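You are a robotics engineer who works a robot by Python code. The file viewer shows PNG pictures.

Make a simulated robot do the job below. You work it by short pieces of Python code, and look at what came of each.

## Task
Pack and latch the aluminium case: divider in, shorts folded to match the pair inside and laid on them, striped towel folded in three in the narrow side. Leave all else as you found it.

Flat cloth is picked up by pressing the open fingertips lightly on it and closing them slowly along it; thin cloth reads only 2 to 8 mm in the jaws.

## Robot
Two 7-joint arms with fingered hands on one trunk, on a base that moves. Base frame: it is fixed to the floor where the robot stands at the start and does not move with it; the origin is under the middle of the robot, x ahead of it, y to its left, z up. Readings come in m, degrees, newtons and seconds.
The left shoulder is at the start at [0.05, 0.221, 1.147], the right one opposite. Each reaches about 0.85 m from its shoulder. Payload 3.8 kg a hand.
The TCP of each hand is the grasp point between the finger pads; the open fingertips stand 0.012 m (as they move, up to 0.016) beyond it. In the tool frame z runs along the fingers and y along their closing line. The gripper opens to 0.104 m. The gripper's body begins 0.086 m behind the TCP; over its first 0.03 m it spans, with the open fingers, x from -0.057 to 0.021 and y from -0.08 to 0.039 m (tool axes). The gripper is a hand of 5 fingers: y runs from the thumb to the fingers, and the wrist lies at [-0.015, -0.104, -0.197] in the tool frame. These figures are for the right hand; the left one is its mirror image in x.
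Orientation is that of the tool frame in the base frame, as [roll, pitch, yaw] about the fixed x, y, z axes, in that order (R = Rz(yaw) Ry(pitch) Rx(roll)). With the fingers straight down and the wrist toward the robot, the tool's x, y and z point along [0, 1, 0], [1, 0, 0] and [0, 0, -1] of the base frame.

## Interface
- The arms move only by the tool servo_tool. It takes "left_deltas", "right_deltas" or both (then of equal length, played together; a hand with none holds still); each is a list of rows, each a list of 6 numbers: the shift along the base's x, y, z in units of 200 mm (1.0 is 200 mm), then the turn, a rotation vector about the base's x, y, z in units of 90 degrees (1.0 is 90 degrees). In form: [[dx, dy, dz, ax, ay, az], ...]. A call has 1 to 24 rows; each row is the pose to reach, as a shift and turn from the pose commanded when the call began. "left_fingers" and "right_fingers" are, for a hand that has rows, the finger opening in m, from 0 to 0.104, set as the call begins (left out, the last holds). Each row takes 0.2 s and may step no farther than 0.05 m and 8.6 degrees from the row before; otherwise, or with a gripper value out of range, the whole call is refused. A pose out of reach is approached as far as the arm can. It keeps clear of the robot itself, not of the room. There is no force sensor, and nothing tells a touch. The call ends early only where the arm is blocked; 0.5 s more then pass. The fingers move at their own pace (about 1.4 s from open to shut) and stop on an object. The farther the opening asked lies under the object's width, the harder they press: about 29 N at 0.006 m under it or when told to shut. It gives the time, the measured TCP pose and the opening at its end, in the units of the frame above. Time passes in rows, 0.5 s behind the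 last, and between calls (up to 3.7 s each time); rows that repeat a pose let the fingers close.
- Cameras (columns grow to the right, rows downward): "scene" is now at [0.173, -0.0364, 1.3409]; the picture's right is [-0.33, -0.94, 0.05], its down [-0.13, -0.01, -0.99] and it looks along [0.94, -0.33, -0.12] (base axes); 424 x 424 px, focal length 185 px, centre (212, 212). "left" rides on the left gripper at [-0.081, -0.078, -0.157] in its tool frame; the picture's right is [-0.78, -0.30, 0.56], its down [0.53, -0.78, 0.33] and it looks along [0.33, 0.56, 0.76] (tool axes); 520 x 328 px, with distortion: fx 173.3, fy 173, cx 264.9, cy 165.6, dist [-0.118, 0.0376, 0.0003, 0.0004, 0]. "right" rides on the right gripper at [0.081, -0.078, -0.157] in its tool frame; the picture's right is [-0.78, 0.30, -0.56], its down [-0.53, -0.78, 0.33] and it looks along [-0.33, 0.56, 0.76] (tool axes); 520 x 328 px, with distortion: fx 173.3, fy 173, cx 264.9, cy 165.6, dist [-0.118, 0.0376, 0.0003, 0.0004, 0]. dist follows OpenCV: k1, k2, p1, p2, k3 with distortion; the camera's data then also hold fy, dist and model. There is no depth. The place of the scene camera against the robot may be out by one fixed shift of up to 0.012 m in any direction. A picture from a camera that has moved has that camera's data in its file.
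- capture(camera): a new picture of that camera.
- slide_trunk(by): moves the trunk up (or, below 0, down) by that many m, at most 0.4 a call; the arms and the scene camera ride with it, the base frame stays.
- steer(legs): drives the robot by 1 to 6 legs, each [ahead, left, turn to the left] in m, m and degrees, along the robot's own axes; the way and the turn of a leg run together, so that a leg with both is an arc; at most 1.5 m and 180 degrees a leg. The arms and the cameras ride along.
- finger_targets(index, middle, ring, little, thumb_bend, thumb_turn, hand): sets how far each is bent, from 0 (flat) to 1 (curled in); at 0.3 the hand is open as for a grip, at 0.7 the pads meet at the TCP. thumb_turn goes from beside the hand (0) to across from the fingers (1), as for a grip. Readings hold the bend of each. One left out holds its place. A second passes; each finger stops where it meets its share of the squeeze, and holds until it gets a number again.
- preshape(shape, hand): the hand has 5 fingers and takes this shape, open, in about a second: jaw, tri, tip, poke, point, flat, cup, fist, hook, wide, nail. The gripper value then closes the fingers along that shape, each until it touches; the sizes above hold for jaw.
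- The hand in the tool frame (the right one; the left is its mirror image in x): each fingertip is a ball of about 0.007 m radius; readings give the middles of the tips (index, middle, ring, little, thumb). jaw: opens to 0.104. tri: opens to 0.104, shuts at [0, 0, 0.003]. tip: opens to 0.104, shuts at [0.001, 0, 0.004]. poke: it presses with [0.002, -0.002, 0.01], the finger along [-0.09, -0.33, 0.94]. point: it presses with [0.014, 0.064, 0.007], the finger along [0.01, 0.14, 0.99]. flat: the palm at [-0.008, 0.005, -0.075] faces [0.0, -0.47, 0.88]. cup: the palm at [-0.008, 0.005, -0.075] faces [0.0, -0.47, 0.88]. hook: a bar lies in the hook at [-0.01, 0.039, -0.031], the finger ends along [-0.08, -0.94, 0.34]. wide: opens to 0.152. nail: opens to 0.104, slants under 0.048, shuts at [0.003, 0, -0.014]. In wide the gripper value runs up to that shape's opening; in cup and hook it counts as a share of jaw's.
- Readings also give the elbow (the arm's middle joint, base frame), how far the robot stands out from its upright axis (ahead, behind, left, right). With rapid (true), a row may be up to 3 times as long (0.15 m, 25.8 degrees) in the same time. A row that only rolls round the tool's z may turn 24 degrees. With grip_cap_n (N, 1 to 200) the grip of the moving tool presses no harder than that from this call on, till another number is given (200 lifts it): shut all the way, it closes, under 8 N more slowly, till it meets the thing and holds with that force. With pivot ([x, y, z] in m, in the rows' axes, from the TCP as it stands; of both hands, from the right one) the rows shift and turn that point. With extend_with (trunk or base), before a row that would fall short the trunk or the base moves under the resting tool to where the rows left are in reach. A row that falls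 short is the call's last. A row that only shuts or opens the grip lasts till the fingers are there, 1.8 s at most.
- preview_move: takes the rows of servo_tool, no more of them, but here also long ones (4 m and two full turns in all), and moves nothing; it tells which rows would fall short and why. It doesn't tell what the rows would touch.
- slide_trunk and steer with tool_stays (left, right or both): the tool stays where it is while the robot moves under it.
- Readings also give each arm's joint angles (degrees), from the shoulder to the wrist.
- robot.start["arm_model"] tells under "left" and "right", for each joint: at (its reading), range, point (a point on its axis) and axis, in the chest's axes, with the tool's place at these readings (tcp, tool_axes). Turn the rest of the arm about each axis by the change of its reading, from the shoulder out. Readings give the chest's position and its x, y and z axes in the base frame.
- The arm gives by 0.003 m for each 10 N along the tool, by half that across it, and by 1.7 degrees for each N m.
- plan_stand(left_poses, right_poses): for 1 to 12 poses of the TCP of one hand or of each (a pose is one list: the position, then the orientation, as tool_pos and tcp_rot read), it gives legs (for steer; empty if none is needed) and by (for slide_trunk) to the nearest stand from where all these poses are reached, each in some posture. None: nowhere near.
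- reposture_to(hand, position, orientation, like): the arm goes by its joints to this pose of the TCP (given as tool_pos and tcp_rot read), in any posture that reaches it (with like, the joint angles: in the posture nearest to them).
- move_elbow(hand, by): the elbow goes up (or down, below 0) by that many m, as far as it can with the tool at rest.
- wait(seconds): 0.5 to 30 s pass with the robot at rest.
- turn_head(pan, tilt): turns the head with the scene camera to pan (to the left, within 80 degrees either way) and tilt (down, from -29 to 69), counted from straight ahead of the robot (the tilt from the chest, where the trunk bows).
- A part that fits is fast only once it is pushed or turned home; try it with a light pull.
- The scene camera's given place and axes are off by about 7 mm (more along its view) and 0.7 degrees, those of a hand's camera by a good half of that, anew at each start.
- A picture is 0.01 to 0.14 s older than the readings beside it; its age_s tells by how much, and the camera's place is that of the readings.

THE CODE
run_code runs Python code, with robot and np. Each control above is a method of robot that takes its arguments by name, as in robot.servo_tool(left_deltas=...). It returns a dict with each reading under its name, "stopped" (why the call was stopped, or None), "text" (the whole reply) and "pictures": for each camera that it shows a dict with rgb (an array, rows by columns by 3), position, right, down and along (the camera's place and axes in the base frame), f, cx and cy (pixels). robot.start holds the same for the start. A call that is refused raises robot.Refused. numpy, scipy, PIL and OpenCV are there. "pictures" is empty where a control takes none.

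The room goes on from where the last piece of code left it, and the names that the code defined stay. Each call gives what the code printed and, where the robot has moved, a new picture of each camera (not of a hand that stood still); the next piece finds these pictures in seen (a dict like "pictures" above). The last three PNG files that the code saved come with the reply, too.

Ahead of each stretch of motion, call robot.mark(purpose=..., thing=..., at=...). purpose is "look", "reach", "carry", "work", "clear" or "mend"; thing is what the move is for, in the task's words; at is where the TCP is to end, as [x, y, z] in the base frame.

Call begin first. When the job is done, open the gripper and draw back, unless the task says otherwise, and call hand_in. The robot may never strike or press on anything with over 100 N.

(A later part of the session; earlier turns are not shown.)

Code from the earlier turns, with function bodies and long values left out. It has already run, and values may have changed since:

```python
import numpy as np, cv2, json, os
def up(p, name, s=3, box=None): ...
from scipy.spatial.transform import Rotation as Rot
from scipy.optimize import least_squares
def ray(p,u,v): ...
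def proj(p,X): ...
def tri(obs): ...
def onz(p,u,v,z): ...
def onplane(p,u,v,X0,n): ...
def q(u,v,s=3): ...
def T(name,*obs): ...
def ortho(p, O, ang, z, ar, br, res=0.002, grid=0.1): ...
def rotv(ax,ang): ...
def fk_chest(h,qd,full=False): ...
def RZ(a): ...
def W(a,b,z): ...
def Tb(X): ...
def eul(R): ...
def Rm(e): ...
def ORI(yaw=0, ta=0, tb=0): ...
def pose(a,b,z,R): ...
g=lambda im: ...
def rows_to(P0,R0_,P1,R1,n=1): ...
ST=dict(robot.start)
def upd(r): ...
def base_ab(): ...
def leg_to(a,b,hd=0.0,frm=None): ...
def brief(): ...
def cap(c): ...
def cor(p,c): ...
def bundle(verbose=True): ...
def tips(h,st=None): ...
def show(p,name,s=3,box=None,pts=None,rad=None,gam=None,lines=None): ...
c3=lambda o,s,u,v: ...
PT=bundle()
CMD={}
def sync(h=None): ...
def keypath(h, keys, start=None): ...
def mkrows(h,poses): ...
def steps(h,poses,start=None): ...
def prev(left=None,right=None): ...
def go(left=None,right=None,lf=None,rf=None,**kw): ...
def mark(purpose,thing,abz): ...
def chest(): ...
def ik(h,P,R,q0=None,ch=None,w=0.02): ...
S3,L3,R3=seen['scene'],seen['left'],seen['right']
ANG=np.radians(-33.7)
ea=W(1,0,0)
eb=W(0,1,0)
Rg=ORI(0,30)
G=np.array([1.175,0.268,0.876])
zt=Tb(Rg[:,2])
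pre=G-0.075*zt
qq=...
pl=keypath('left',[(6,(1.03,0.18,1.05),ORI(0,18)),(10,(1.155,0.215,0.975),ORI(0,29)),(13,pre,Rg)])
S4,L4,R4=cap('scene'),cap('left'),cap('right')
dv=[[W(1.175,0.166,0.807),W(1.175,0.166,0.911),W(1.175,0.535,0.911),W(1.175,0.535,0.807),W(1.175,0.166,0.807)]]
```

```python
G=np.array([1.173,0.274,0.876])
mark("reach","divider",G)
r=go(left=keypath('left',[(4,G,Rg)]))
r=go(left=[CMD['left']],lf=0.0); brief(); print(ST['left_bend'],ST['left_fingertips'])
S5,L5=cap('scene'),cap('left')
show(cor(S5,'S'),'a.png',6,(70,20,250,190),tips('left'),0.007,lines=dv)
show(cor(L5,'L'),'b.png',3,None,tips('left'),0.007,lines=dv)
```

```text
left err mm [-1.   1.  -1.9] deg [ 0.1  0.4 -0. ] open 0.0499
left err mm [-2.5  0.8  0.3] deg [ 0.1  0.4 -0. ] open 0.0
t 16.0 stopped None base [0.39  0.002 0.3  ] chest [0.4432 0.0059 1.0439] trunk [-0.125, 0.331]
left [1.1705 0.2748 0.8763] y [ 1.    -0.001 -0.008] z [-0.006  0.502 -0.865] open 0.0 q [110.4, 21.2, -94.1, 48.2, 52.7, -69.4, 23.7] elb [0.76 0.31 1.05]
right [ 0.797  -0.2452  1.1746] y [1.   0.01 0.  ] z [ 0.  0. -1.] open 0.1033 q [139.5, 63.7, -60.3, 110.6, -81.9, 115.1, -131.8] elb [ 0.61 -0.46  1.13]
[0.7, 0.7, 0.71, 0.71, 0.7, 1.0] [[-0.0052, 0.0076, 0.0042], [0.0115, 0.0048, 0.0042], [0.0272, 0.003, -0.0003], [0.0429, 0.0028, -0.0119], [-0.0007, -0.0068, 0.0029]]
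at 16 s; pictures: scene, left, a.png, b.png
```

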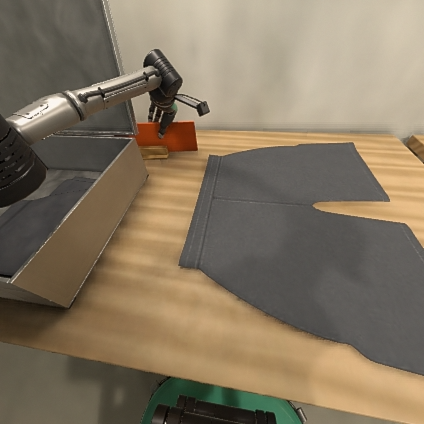

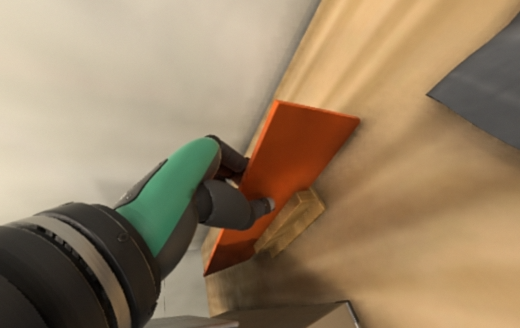

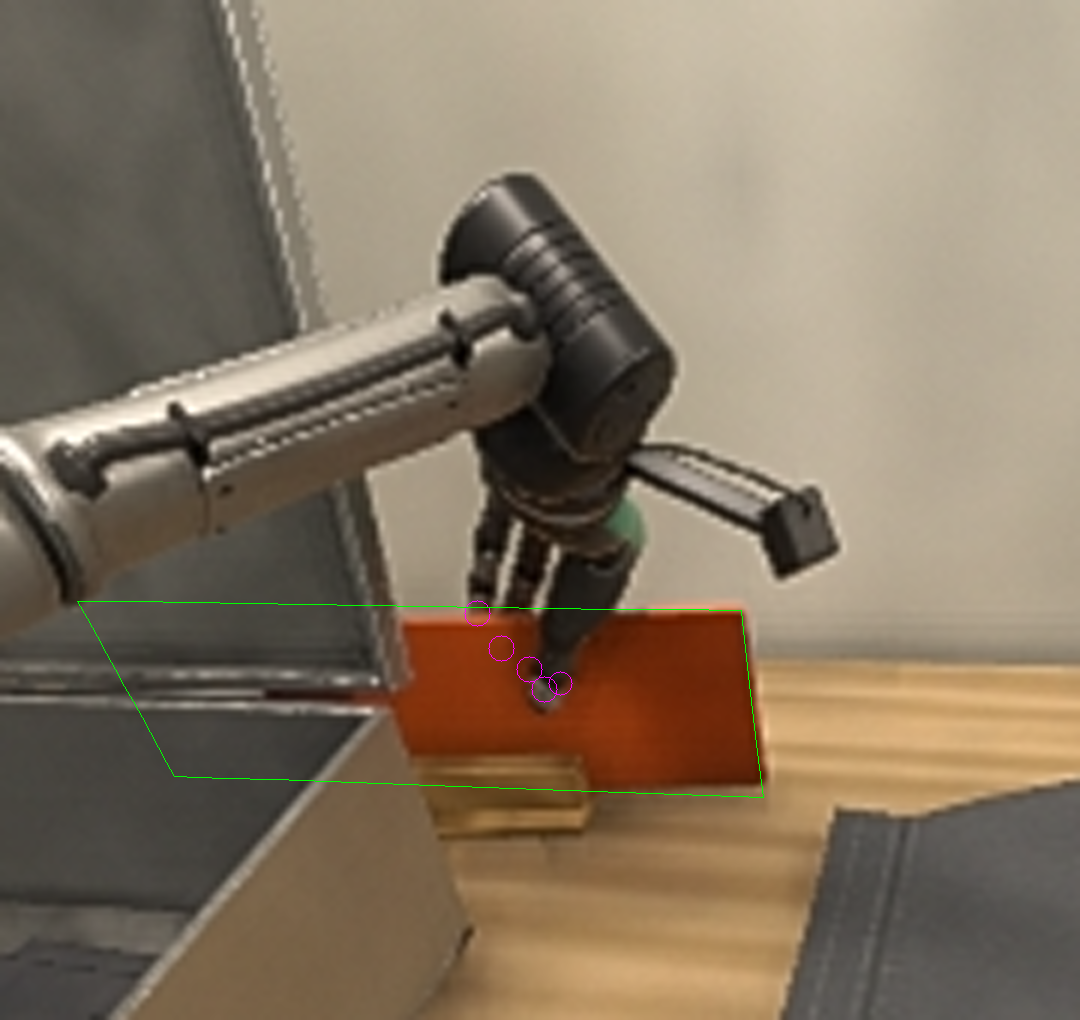

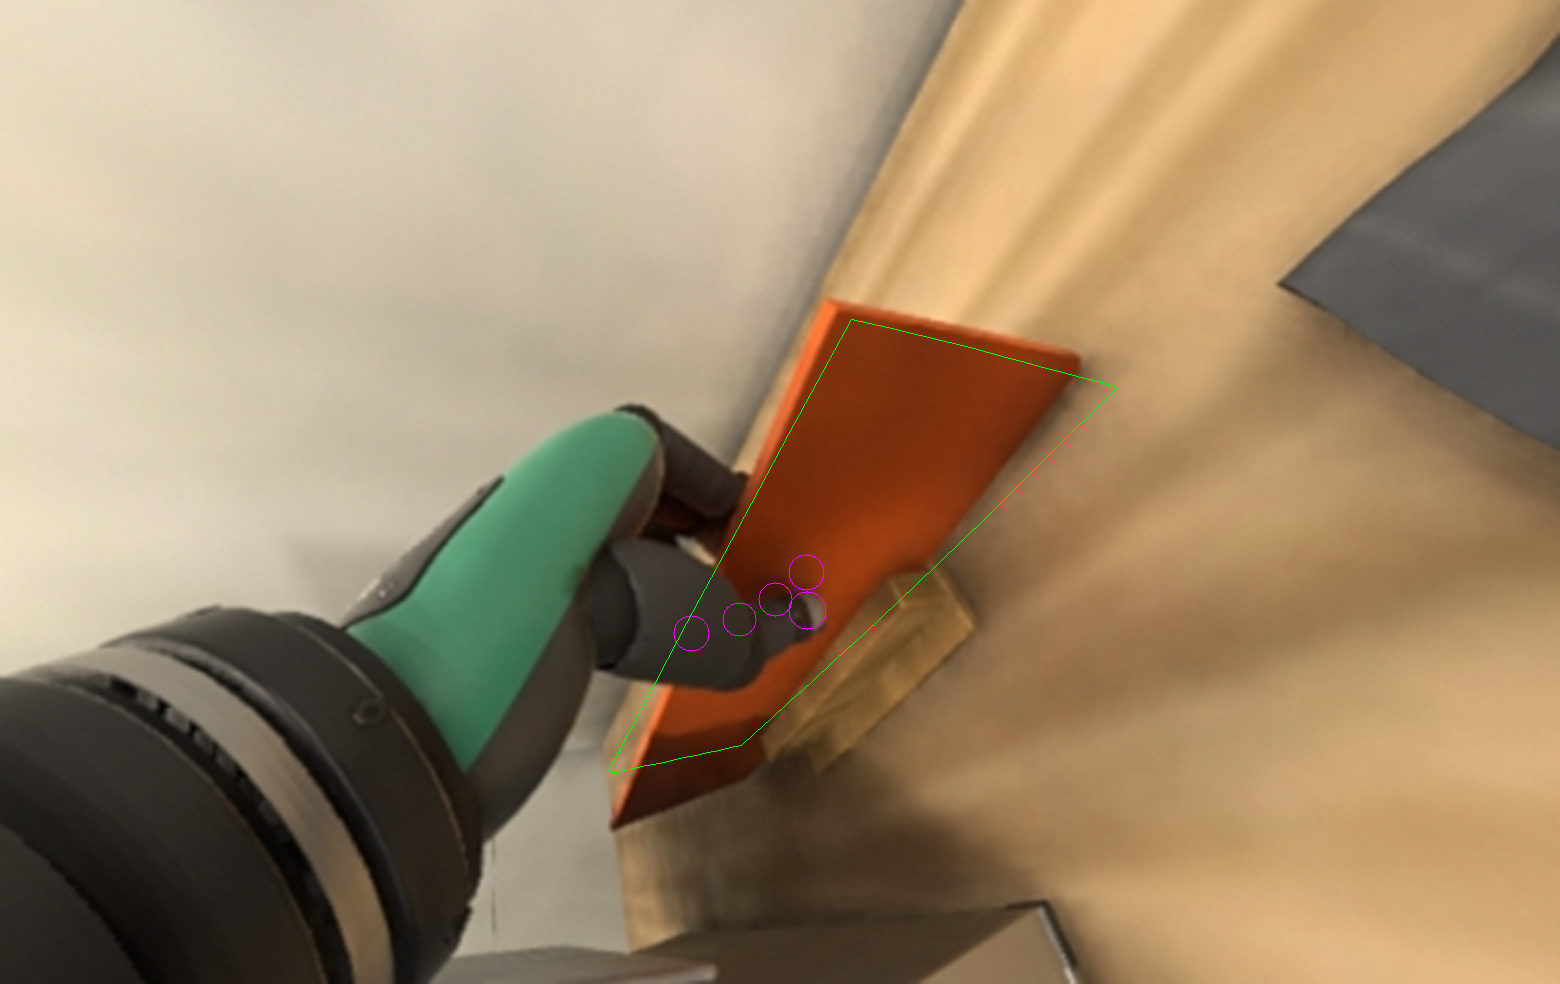

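```python
L4c,L5c,S5c=cor(L4,'L'),cor(L5,'L'),cor(S5,'S')
print('before: top right',Tb(onz(L4c,*q(957,484),0.911)),'top left',Tb(onz(L4c,*q(681,775),0.911)),'bot right',Tb(onz(L4c,*q(1122,499),0.807)))
print('now: top right',Tb(onz(L5c,*q(831,300),0.911)),'top left',Tb(onz(L5c,*q(612,828),0.911)),'bot right',Tb(onz(L5c,*q(1080,357),0.807)))
print(Tb(tri([(L5c,*q(831,300)),(S5c,70+750/6,20+606/6)])[0]),Tb(tri([(L5c,*q(1080,357)),(S5c,70+768/6,20+782/6)])[0]))
print('holder before',Tb(onz(L4c,*q(1013,668),0.802)),Tb(onz(L4c,*q(860,757),0.802)),'now',Tb(onz(L5c,*q(978,624),0.802)),Tb(onz(L5c,*q(818,775),0.802)))
mark("carry","divider",G+[0,0,0.045])
r=go(left=keypath('left',[(5,G+[0.003,0,0.045],Rg)])); print(ST['left_fingertips'])
S6,L6=cap('scene'),cap('left')
show(cor(S6,'S'),'a.png',6,(70,20,250,190),tips('left'),0.007)
show(cor(L6,'L'),'b.png',3,None,tips('left'),0.007)
```

```text
before: top right [1.172  0.1667 0.911 ] top left [1.1711 0.531  0.911 ] bot right [1.1699 0.1688 0.807 ]
now: top right [1.1848 0.1678 0.911 ] top left [1.1401 0.5428 0.911 ] bot right [1.1924 0.1679 0.807 ]
[1.179  0.163  0.9126] [1.1944 0.1672 0.8037]
holder before [1.1365 0.2703 0.802 ] [1.1372 0.4383 0.802 ] now [1.1447 0.2672 0.802 ] [1.1267 0.4367 0.802 ]
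left err mm [-0.  -1.1 -0.1] deg [0.  0.3 0. ] open 0.0
[[-0.0054, 0.0082, 0.0039], [0.0116, 0.0068, 0.0039], [0.0272, 0.003, -0.0003], [0.0429, 0.0028, -0.0119], [-0.0012, -0.0063, 0.0021]]
at 17 s; pictures: scene, left, a.png, b.png
```

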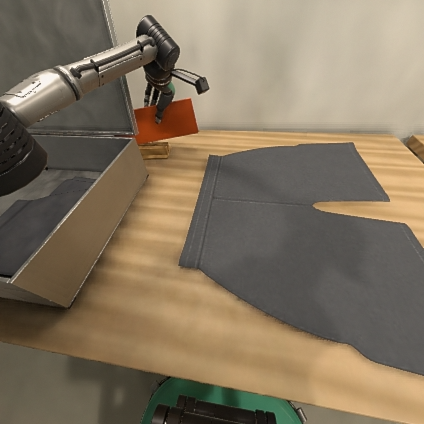

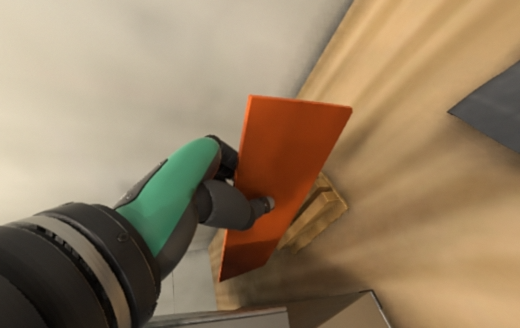

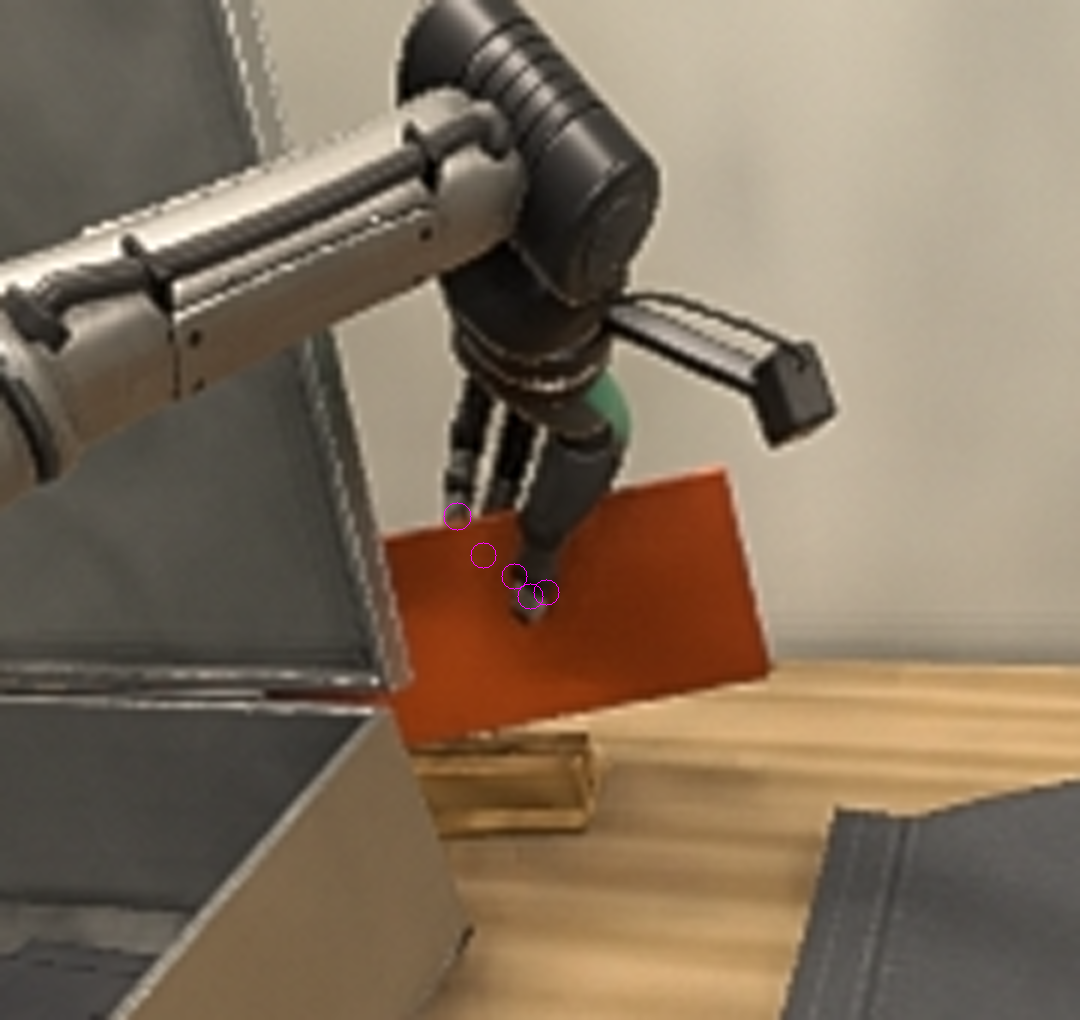

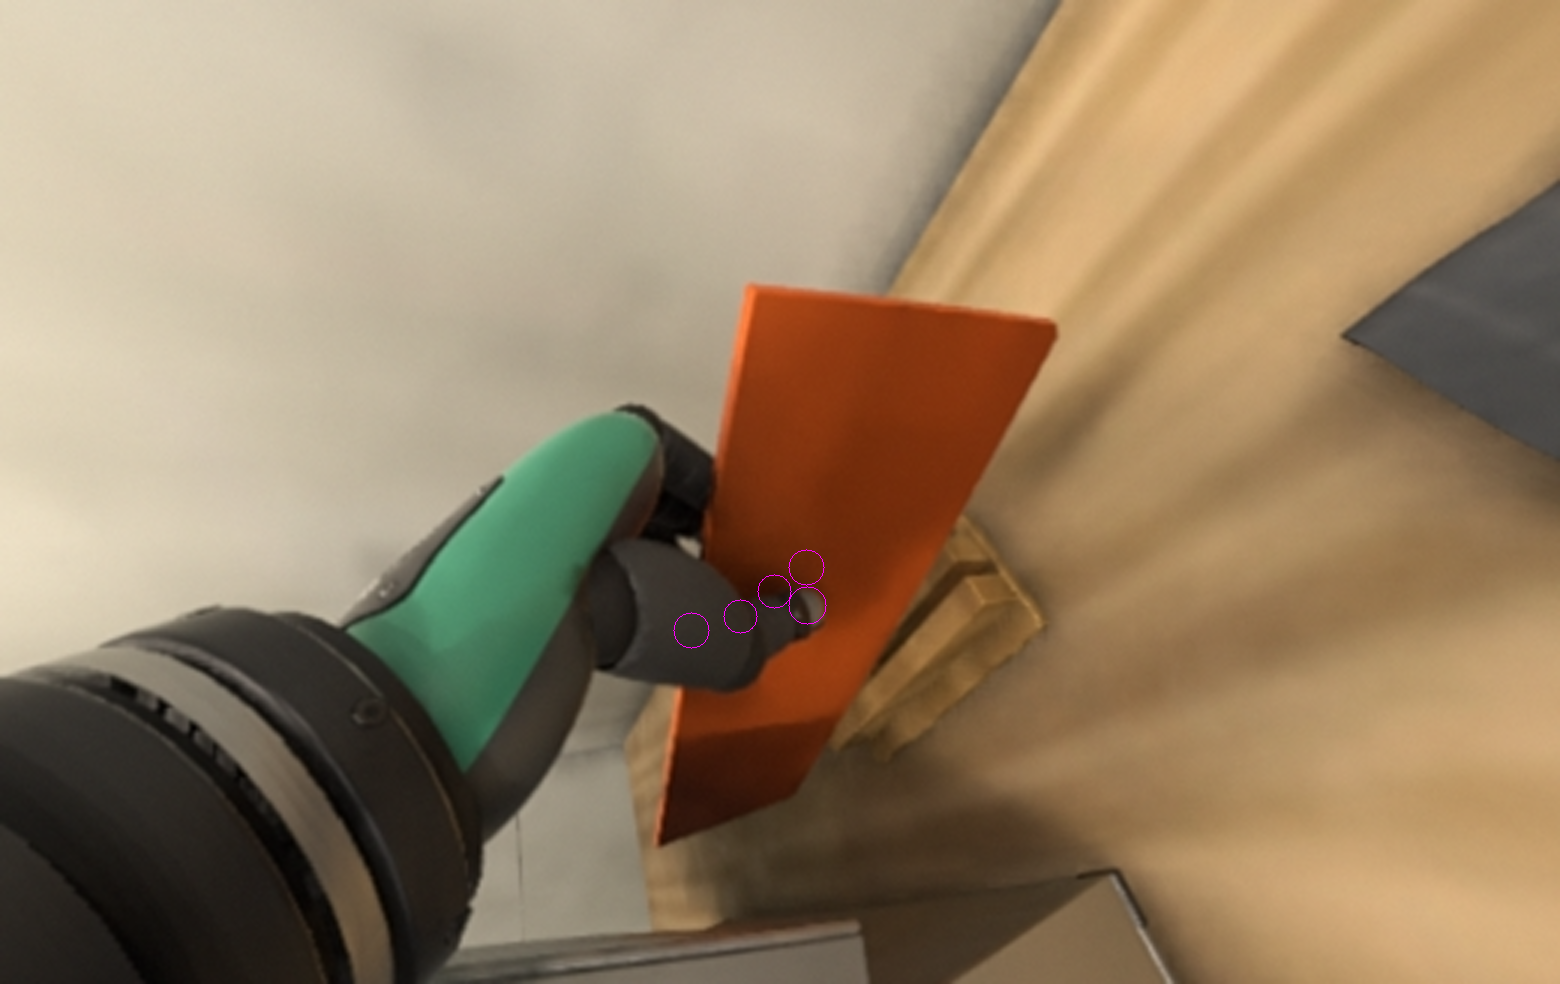

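```python
L6c,S6c=cor(L6,'L'),cor(S6,'S')
DL,DH=0.366,0.104
def dcorn(x):
    # x: centre (a,b,z), rotvec in bench axes; corners TR,BR,BL,TL (plate along b)
    R=Rot.from_rotvec(x[3:6]).as_matrix()
    C=np.array([[0,-DL/2,DH/2],[0,-DL/2,-DH/2],[0,DL/2,-DH/2],[0,DL/2,DH/2]])
    return np.array([W(*(x[:3]+R@c)) for c in C])
def fitdiv(obs,x0):
    def f(x):
        C=dcorn(x); return np.concatenate([proj(p,C[i])[0]-np.array(uv) for p,i,uv in obs])
    s=least_squares(f,x0,x_scale=0.01); print('res',np.round(s.fun,1)); return s.x
x6=fitdiv([(L6c,0,q(749,285)),(L6c,1,q(1057,325)),(L6c,2,q(797,795)),(L6c,3,q(657,847)),(S6c,0,(70+724/6-.5,20+468/6-.5)),(S6c,1,(70+770/6-.5,20+672/6-.5))],np.array([1.17,0.35,0.89,0,0,0]))
print(x6[:3],np.degrees(x6[3:])); print(Tb(dcorn(x6)))
print('holder now',Tb(onz(L6c,*q(1047,624),0.802)),Tb(onz(L6c,*q(888,760),0.802)), Tb(onz(L6c,*q(963,516),0.808)))
print('slot right end',Tb(onz(L6c,*q(992,566),0.831)))
show(L6c,'b.png',8,(250,150,370,280))
```

```text
res [ 0.5  0.3 -0.1 -0.3 -0.5  0.8  0.3 -0.6 -0.1 -1.5  0.1 -0.3]
[1.1635 0.3443 0.8985] [-6.5903 -1.6374 11.4745]
[[1.1974 0.1719 0.9716]
 [1.2016 0.1604 0.8683]
 [1.1295 0.5167 0.8255]
 [1.1254 0.5282 0.9288]]
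holder now [1.1439 0.2671 0.802 ] [1.1262 0.421  0.802 ] [1.2109 0.2728 0.808 ]
slot right end [1.1708 0.2566 0.831 ]
at 17 s; pictures: b.png
```

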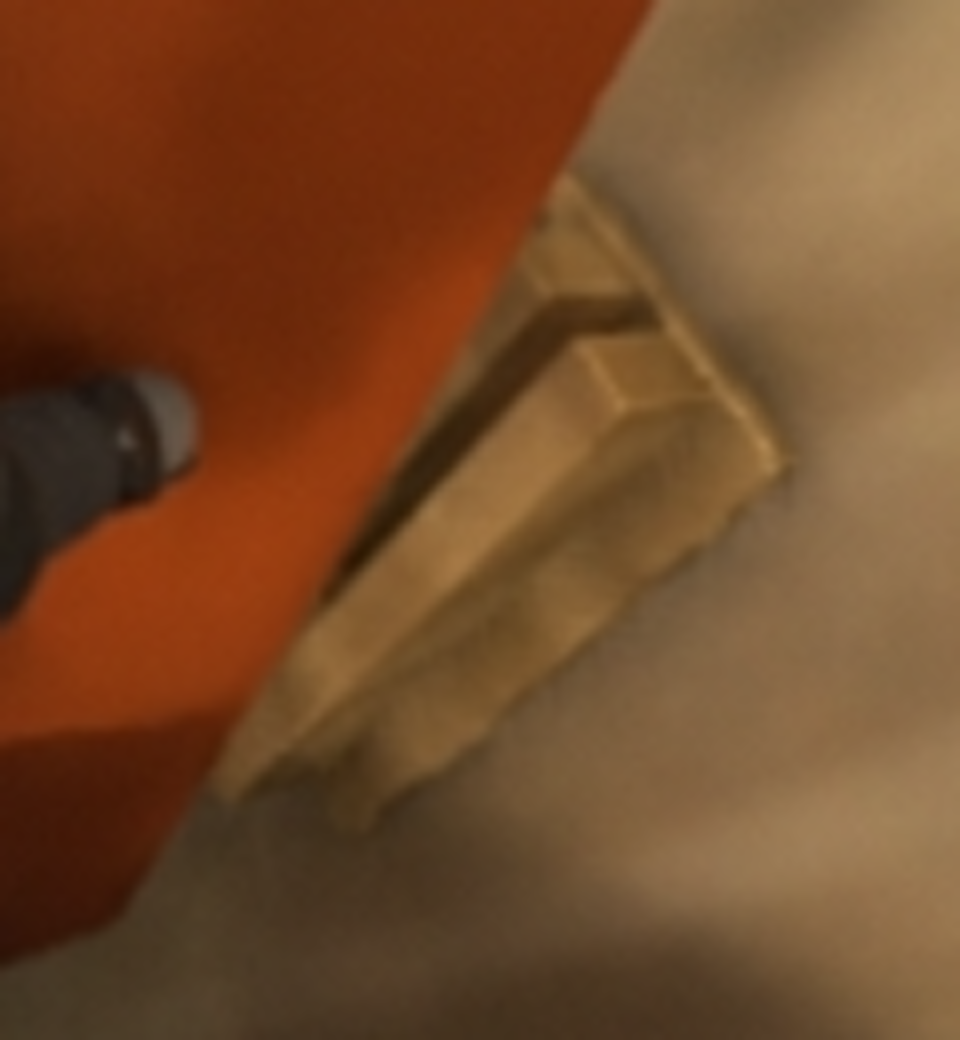

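```python
cp=lambda o,s,u,v:(o[0]+(u+.5)/s-.5,o[1]+(v+.5)/s-.5)
o=(250,150)
for zb in (0.804,0.807):
    B=onz(L6c,*cp(o,8,712,395),zb); print('rail foot',Tb(B),'rail top',Tb(onplane(L6c,*cp(o,8,625,410),B,eb)))
for z in (0.825,0.83,0.835):
    print(z,'rail top: front right',Tb(onz(L6c,*cp(o,8,625,410),z)),'back right',Tb(onz(L6c,*cp(o,8,583,340),z)),'other rail',Tb(onz(L6c,*cp(o,8,552,298),z)),'front left',Tb(onz(L6c,*cp(o,8,232,803),z)))
print('S: rail top right',Tb(onplane(S6c,70+583/6,20+750/6,W(1.16,0,0),ea)), Tb(tri([(S6c,70+580/6-.5,20+752/6-.5),(L6c,*cp(o,8,625,410))])[0]))
L6b=cap('left'); print(np.abs(L6b['rgb'].astype(int)-L6['rgb']).mean())
show(cor(L6b,'L'),'b.png',3,None,lines=[list(dcorn(x6))+[dcorn(x6)[0]]])
show(S6c,'a.png',14,(125,120,185,170))
```

```text
rail foot [1.1613 0.2728 0.804 ] rail top [1.1609 0.2728 0.828 ]
rail foot [1.1604 0.2707 0.807 ] rail top [1.16   0.2707 0.8306]
0.825 rail top: front right [1.1619 0.2752 0.825 ] back right [1.1765 0.2759 0.825 ] other rail [1.1865 0.2774 0.825 ] front left [1.1428 0.4395 0.825 ]
0.83 rail top: front right [1.1602 0.2712 0.83  ] back right [1.1745 0.2719 0.83  ] other rail [1.1842 0.2734 0.83  ] front left [1.1416 0.4313 0.83  ]
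0.835 rail top: front right [1.1585 0.2673 0.835 ] back right [1.1724 0.2679 0.835 ] other rail [1.1818 0.2694 0.835 ] front left [1.1404 0.4231 0.835 ]
S: rail top right [1.16   0.2594 0.8396] [1.1559 0.2611 0.8425]
4.202810350218887
at 17 s; pictures: b.png, a.png
```

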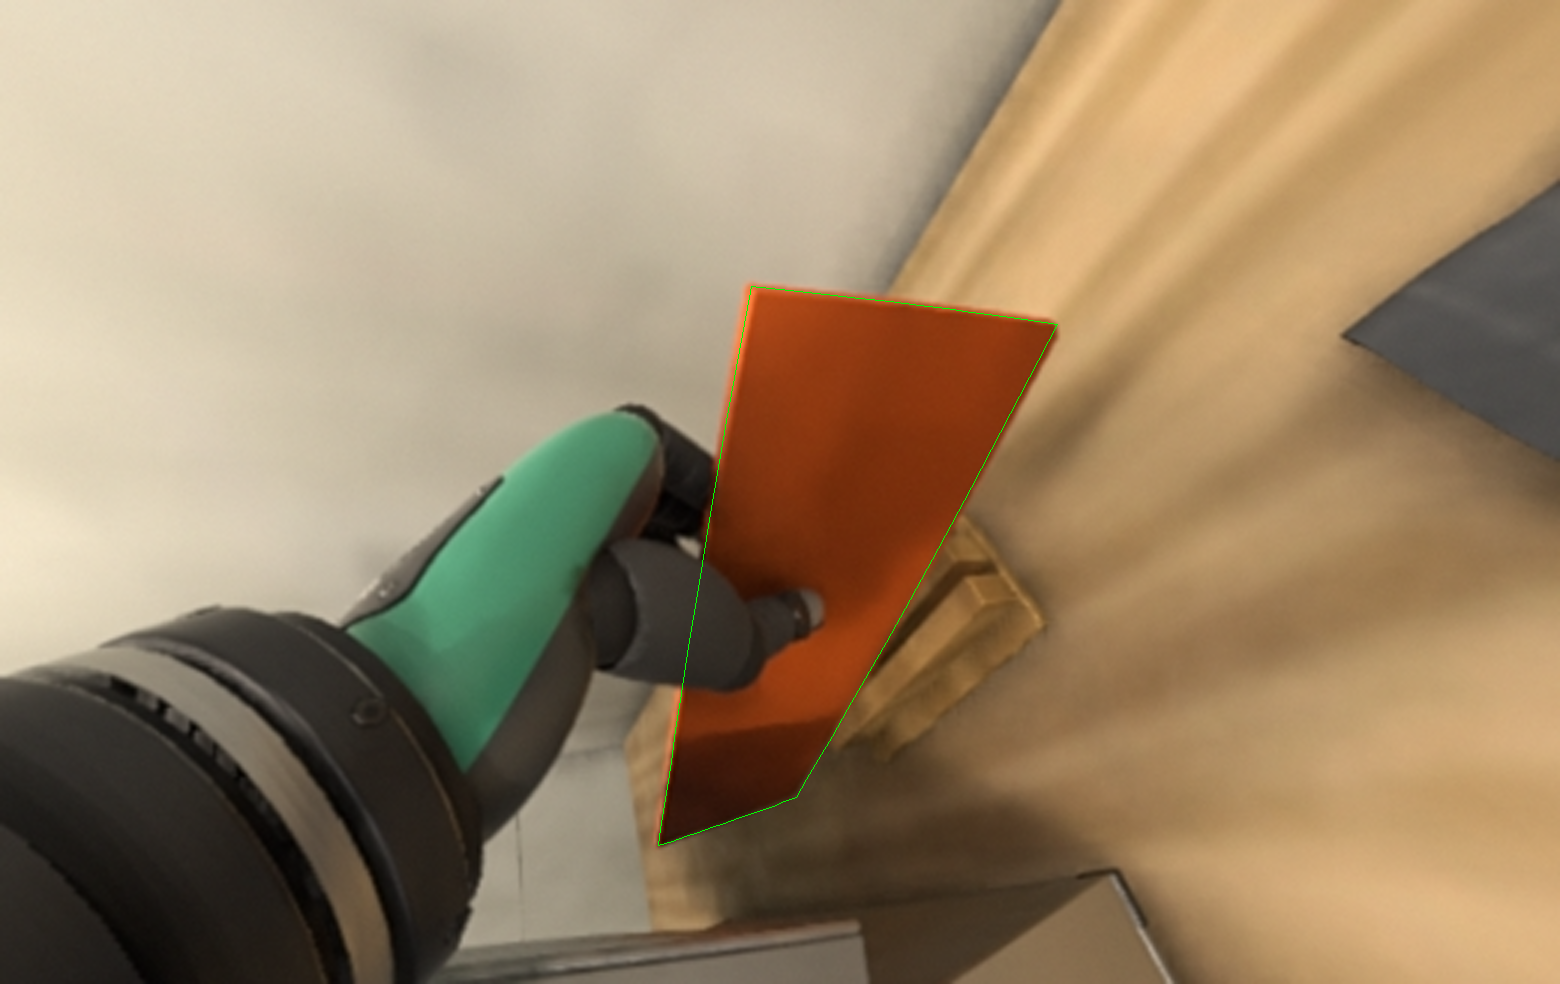

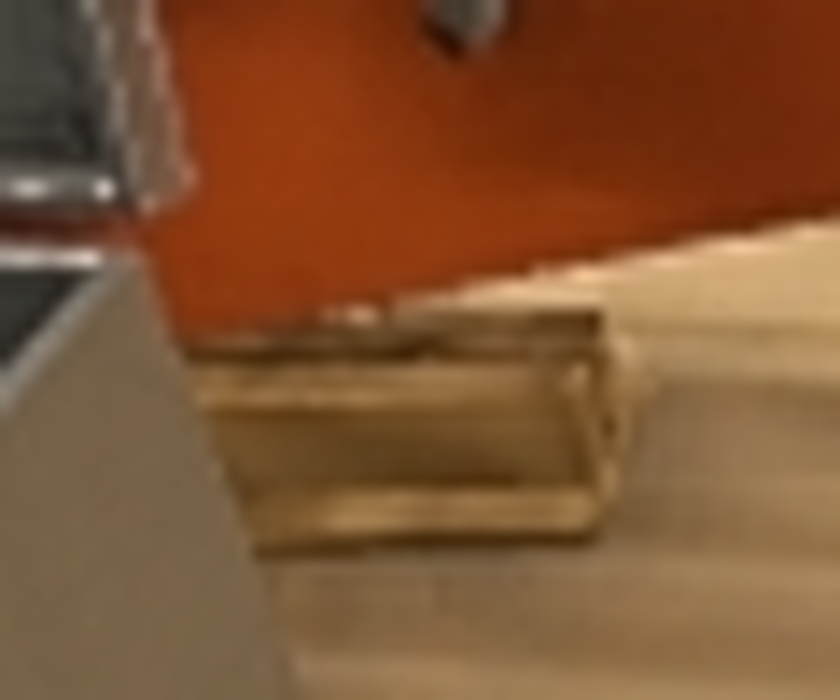

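```python
def inhand(x,st=None):
    st=st or ST; Rt=Rm(st['left_tcp_rot']); Pt=np.array(st['left_tool_pos'])
    Rp=RZ(ANG)@Rot.from_rotvec(x[3:6]).as_matrix()
    return Rt.T@(W(*x[:3])-Pt), Rt.T@Rp
HP,HR=inhand(x6); print(HP)
def tool_for(c,Rb):
    # tool pose that puts the plate's centre at c with bench-axes rotation Rb
    Rt=RZ(ANG)@Rb@HR.T; return Tb(W(*c)-Rt@HP),Rt
def plate_x(P,R):
    return np.r_[Tb(P+R@HP),Rot.from_matrix(RZ(-ANG)@R@HR).as_rotvec()]
p1,R1=tool_for((1.172,0.315,0.925),np.eye(3)); print(p1)
pl=keypath('left',[(6,p1,R1)]); prev(left=pl)
mark("carry","divider",p1)
r=go(left=pl); print(ST['left_fingertips'])
S7,L7=cap('scene'),cap('left')
xx=plate_x(np.array(ST['left_tool_pos']),Rm(ST['left_tcp_rot'])); C=dcorn(xx); print(Tb(C))
show(cor(L7,'L'),'b.png',3,None,lines=[list(C)+[C[0]]])
show(cor(S7,'S'),'a.png',6,(70,20,250,190),lines=[list(C)+[C[0]]])
```

```text
[ 0.0506 -0.0124  0.0551]
[1.1704 0.2405 0.9388]
left steps (np.float64(0.0082), np.float64(2.86))
every row is in reach
left err mm [-0.7  0.5 -0.5] deg [0.  0.2 0.1] open 0.0
[[-0.0059, 0.0071, 0.0046], [0.0063, 0.0052, 0.0037], [0.0272, 0.003, -0.0003], [0.0429, 0.0028, -0.0119], [-0.0025, -0.0068, 0.0033]]
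[[1.1716 0.1325 0.9765]
 [1.1713 0.1325 0.8725]
 [1.1706 0.4985 0.8725]
 [1.171  0.4985 0.9765]]
at 19 s; pictures: scene, left, b.png, a.png
```

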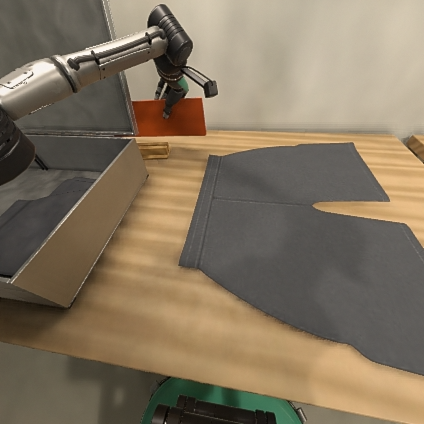

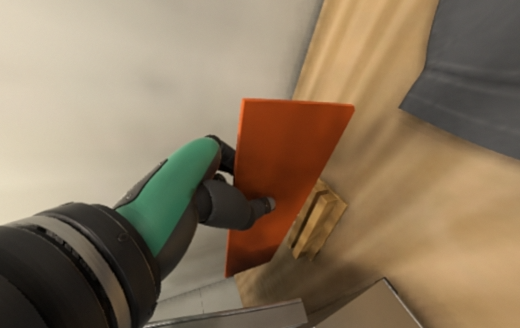

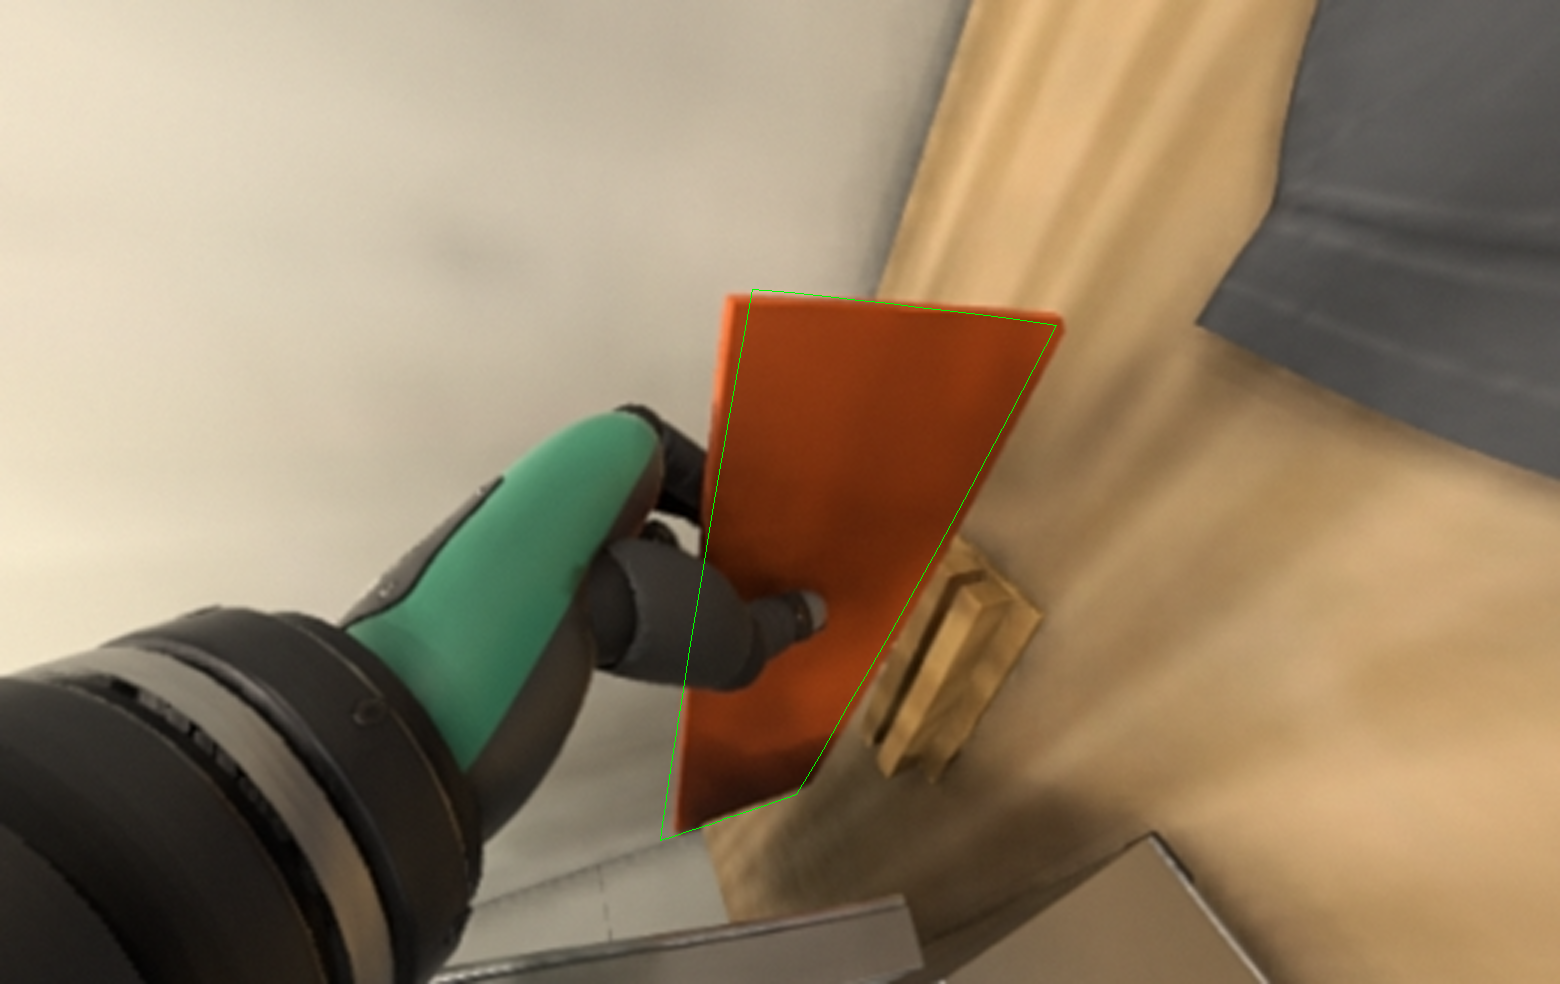

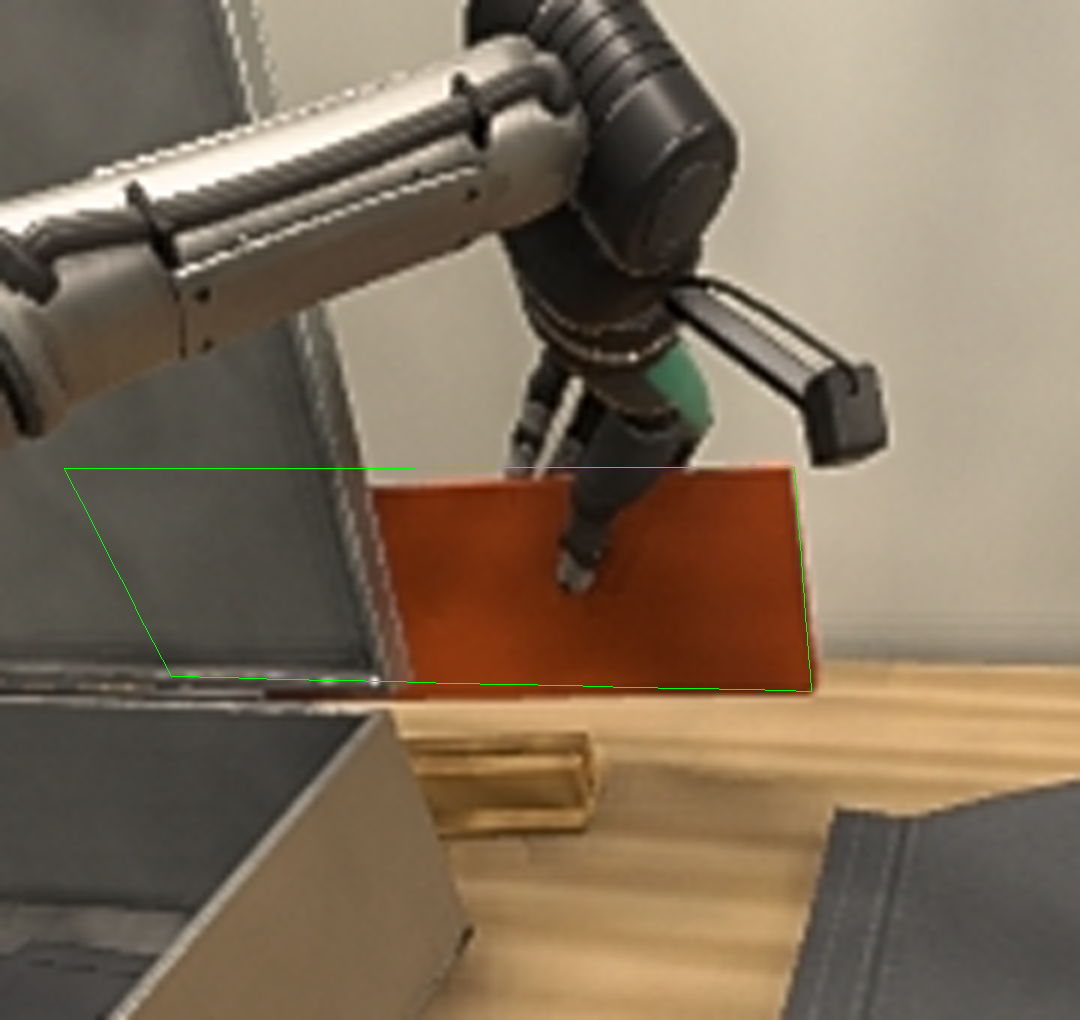

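```python
r=robot.capture(camera='left'); L7b=r['pictures']['left']; print({k:v for k,v in r.items() if k in('time_s','left_fingertips','left_bend','left_opening')})
L7c,S7c=cor(L7,'L'),cor(S7,'S')
x7=fitdiv([(L7c,0,q(731,296)),(L7c,1,q(1063,319)),(L7c,2,q(809,785)),(L7c,3,q(678,831)),(S7c,0,cp((70,20),6,793,464)),(S7c,1,cp((70,20),6,816,692))],xx)
print(x7[:3],np.degrees(x7[3:])); C=dcorn(x7); print(Tb(C))
show(cor(L7b,'L'),'b.png',5,(190,80,380,300),lines=[list(C)+[C[0]]])
```

```text
{}
res [ 0.7  0.  -0.  -0.   0.7  0.1 -0.7 -0.2 -0.6 -1.4 -0.  -1.1]
[1.1699 0.3139 0.9211] [-2.7374  1.481  -0.8794]
[[1.1686 0.1336 0.9818]
 [1.1659 0.1286 0.878 ]
 [1.1713 0.4942 0.8605]
 [1.174  0.4991 0.9643]]
at 19 s; pictures: b.png
```

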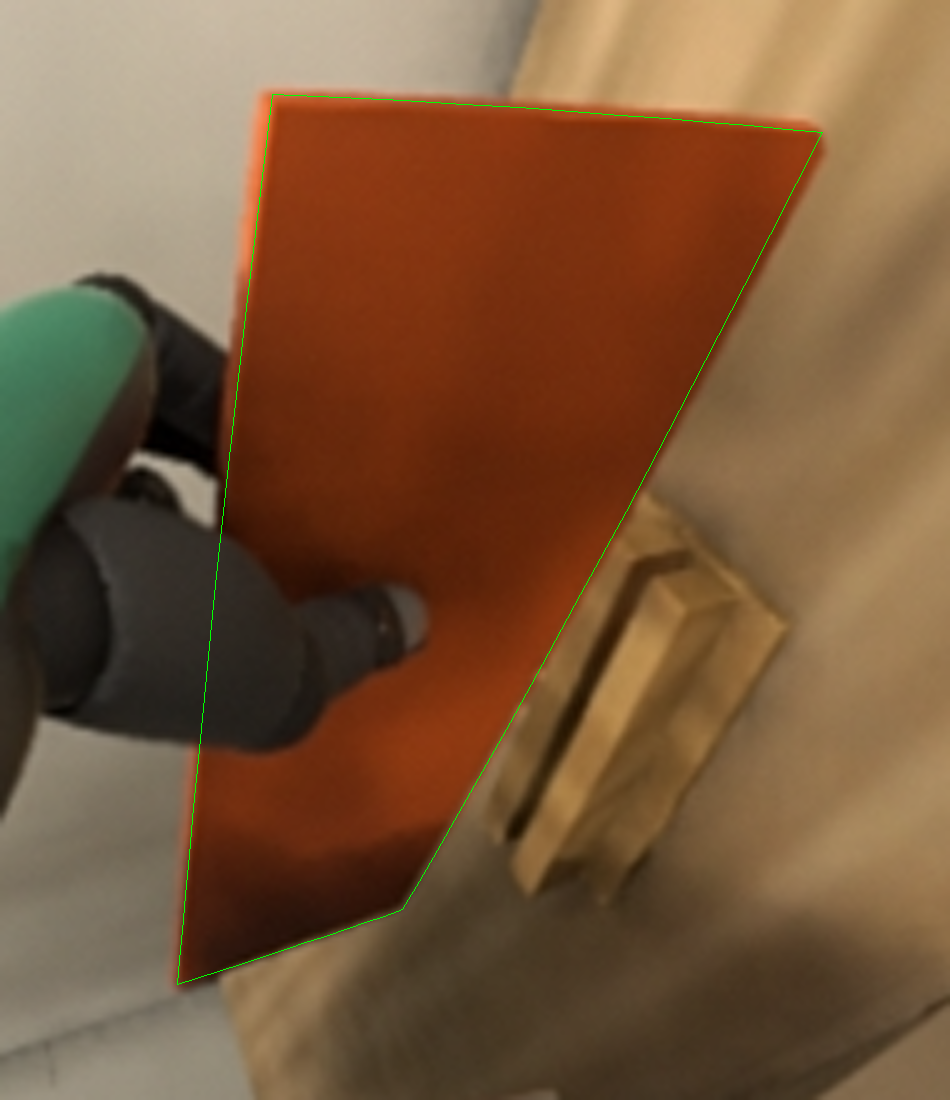

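```python
HP,HR=inhand(x7)
def plate_keys(keys):
    out=[]
    for n,c,yaw,pit in keys:
        p,R=tool_for(c,RZ(np.radians(yaw))@rotv([1,0,0],np.radians(pit))); out.append((n,p,R))
    return out
pl=keypath('left',plate_keys([(7,(1.16,0.14,0.93),-12,-1),(12,(1.09,0.075,0.94),-42,-1),(17,(0.99,0.09,0.95),-73,-1),(22,(0.92,0.11,0.95),-90,-1)]))
prev(left=pl); qq=None
for P,R in pl[1::2]:
    C=Tb(dcorn(plate_x(P,R))); qq,e,pts=ik('left',P,R,qq); print(np.round(C[3],3),np.round(C[1],3),np.round(qq),round(e,1),'elb',np.round(pts[3],2),'wr',np.round(pts[5],2))
```

```text
left steps (np.float64(0.0306), np.float64(7.1))
every row is in reach
[1.179 0.457 0.968] [1.159 0.088 0.879] [116.  16. -94.  52.  54. -73.  14.] 0.0 elb [0.76 0.28 1.08] wr [1.05 0.12 1.11]
[1.185 0.396 0.972] [1.148 0.03  0.879] [116.  10. -94.  51.  54. -74.  16.] 0.0 elb [0.77 0.25 1.08] wr [1.04 0.06 1.11]
[1.194 0.34  0.977] [ 1.132 -0.023  0.88 ] [117.   5. -94.  51.  53. -74.  16.] 0.0 elb [0.77 0.23 1.08] wr [1.02 0.02 1.11]
[1.203 0.302 0.98 ] [ 1.103 -0.052  0.883] [117.   7. -93.  58.  54. -74.  16.] 0.0 elb [0.77 0.23 1.09] wr [ 1.   -0.    1.11]
[1.212 0.257 0.985] [ 1.038 -0.066  0.887] [118.  15. -92.  77.  55. -73.  15.] 0.0 elb [0.76 0.28 1.09] wr [0.94 0.01 1.12]
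[1.213 0.212 0.989] [ 0.967 -0.062  0.891] [118.  25. -90.  94.  58. -69.  10.] 0.0 elb [0.75 0.33 1.09] wr [0.89 0.03 1.12]
[1.202 0.18  0.994] [ 0.9   -0.03   0.896] [118.  36. -87. 109.  63. -64.   1.] 0.0 elb [0.72 0.38 1.09] wr [0.85 0.08 1.13]
[1.179 0.154 0.998] [0.838 0.016 0.9  ] [117.  49. -84. 121.  73. -58. -13.] 0.0 elb [0.69 0.43 1.08] wr [0.81 0.13 1.13]
[1.152 0.134 0.999] [0.793 0.054 0.901] [116.  59. -81. 128.  83. -54. -27.] 0.0 elb [0.65 0.46 1.07] wr [0.79 0.17 1.13]
[1.123 0.119 0.999] [0.757 0.089 0.901] [114.  68. -79. 133.  95. -53. -41.] 0.0 elb [0.61 0.49 1.06] wr [0.77 0.21 1.13]
[1.104 0.11  0.999] [0.736 0.11  0.901] [114.  73. -77. 135. 102. -53. -50.] 0.0 elb [0.59 0.5  1.05] wr [0.76 0.23 1.13]
at 19 s; pictures: scene
```

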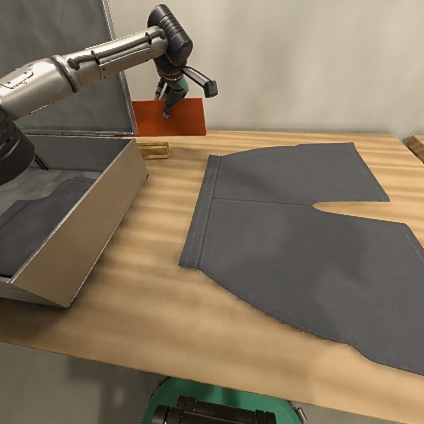

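```python
mark("carry","divider",Tb(pl[-1][0]))
r=go(left=pl); print(ST['left_fingertips'])
mark("carry","divider",Tb(pl[-1][0])+[0,0,0.1])
upd(robot.slide_trunk(by=0.10)); sync(); brief(); print(ST['stands out'])
S8,L8=cap('scene'),cap('left')
xx=plate_x(np.array(ST['left_tool_pos']),Rm(ST['left_tcp_rot'])); C=dcorn(xx); print(Tb(C))
show(cor(L8,'L'),'b.png',3,None,lines=[list(C)+[C[0]]])
```

```text
left err mm [-1.2 -0.6 -1.2] deg [ 0.2 -0.1  0.1] open 0.0
[[-0.0059, 0.0071, 0.0046], [0.014, 0.0049, 0.0041], [0.0279, 0.0029, 0.0005], [0.0429, 0.0028, -0.0119], [0.0006, -0.0066, 0.003]]
t 25.7 stopped None base [0.39  0.002 0.3  ] chest [0.4024 0.0058 1.1517] trunk [-0.225, 0.231]
left [0.8462 0.1107 1.0631] y [-0.176 -0.984 -0.034] z [ 0.615 -0.083 -0.784] open 0.0 q [71.1, 61.3, -44.3, 128.0, 91.4, -65.0, -52.4] elb [0.59 0.47 1.09]
right [ 0.7984 -0.2471  1.2746] y [ 1.     0.01  -0.005] z [-0.005 -0.002 -1.   ] open 0.1033 q [119.3, 59.8, -52.3, 107.8, -90.3, 115.2, -134.7] elb [ 0.59 -0.46  1.23]
[0.492, 0.35, 0.544, 0.539]
[[0.7375 0.1108 1.1033]
 [0.7357 0.1112 0.9993]
 [1.1017 0.1119 0.9932]
 [1.1034 0.1115 1.0971]]
at 26 s; pictures: scene, right, left, b.png
```

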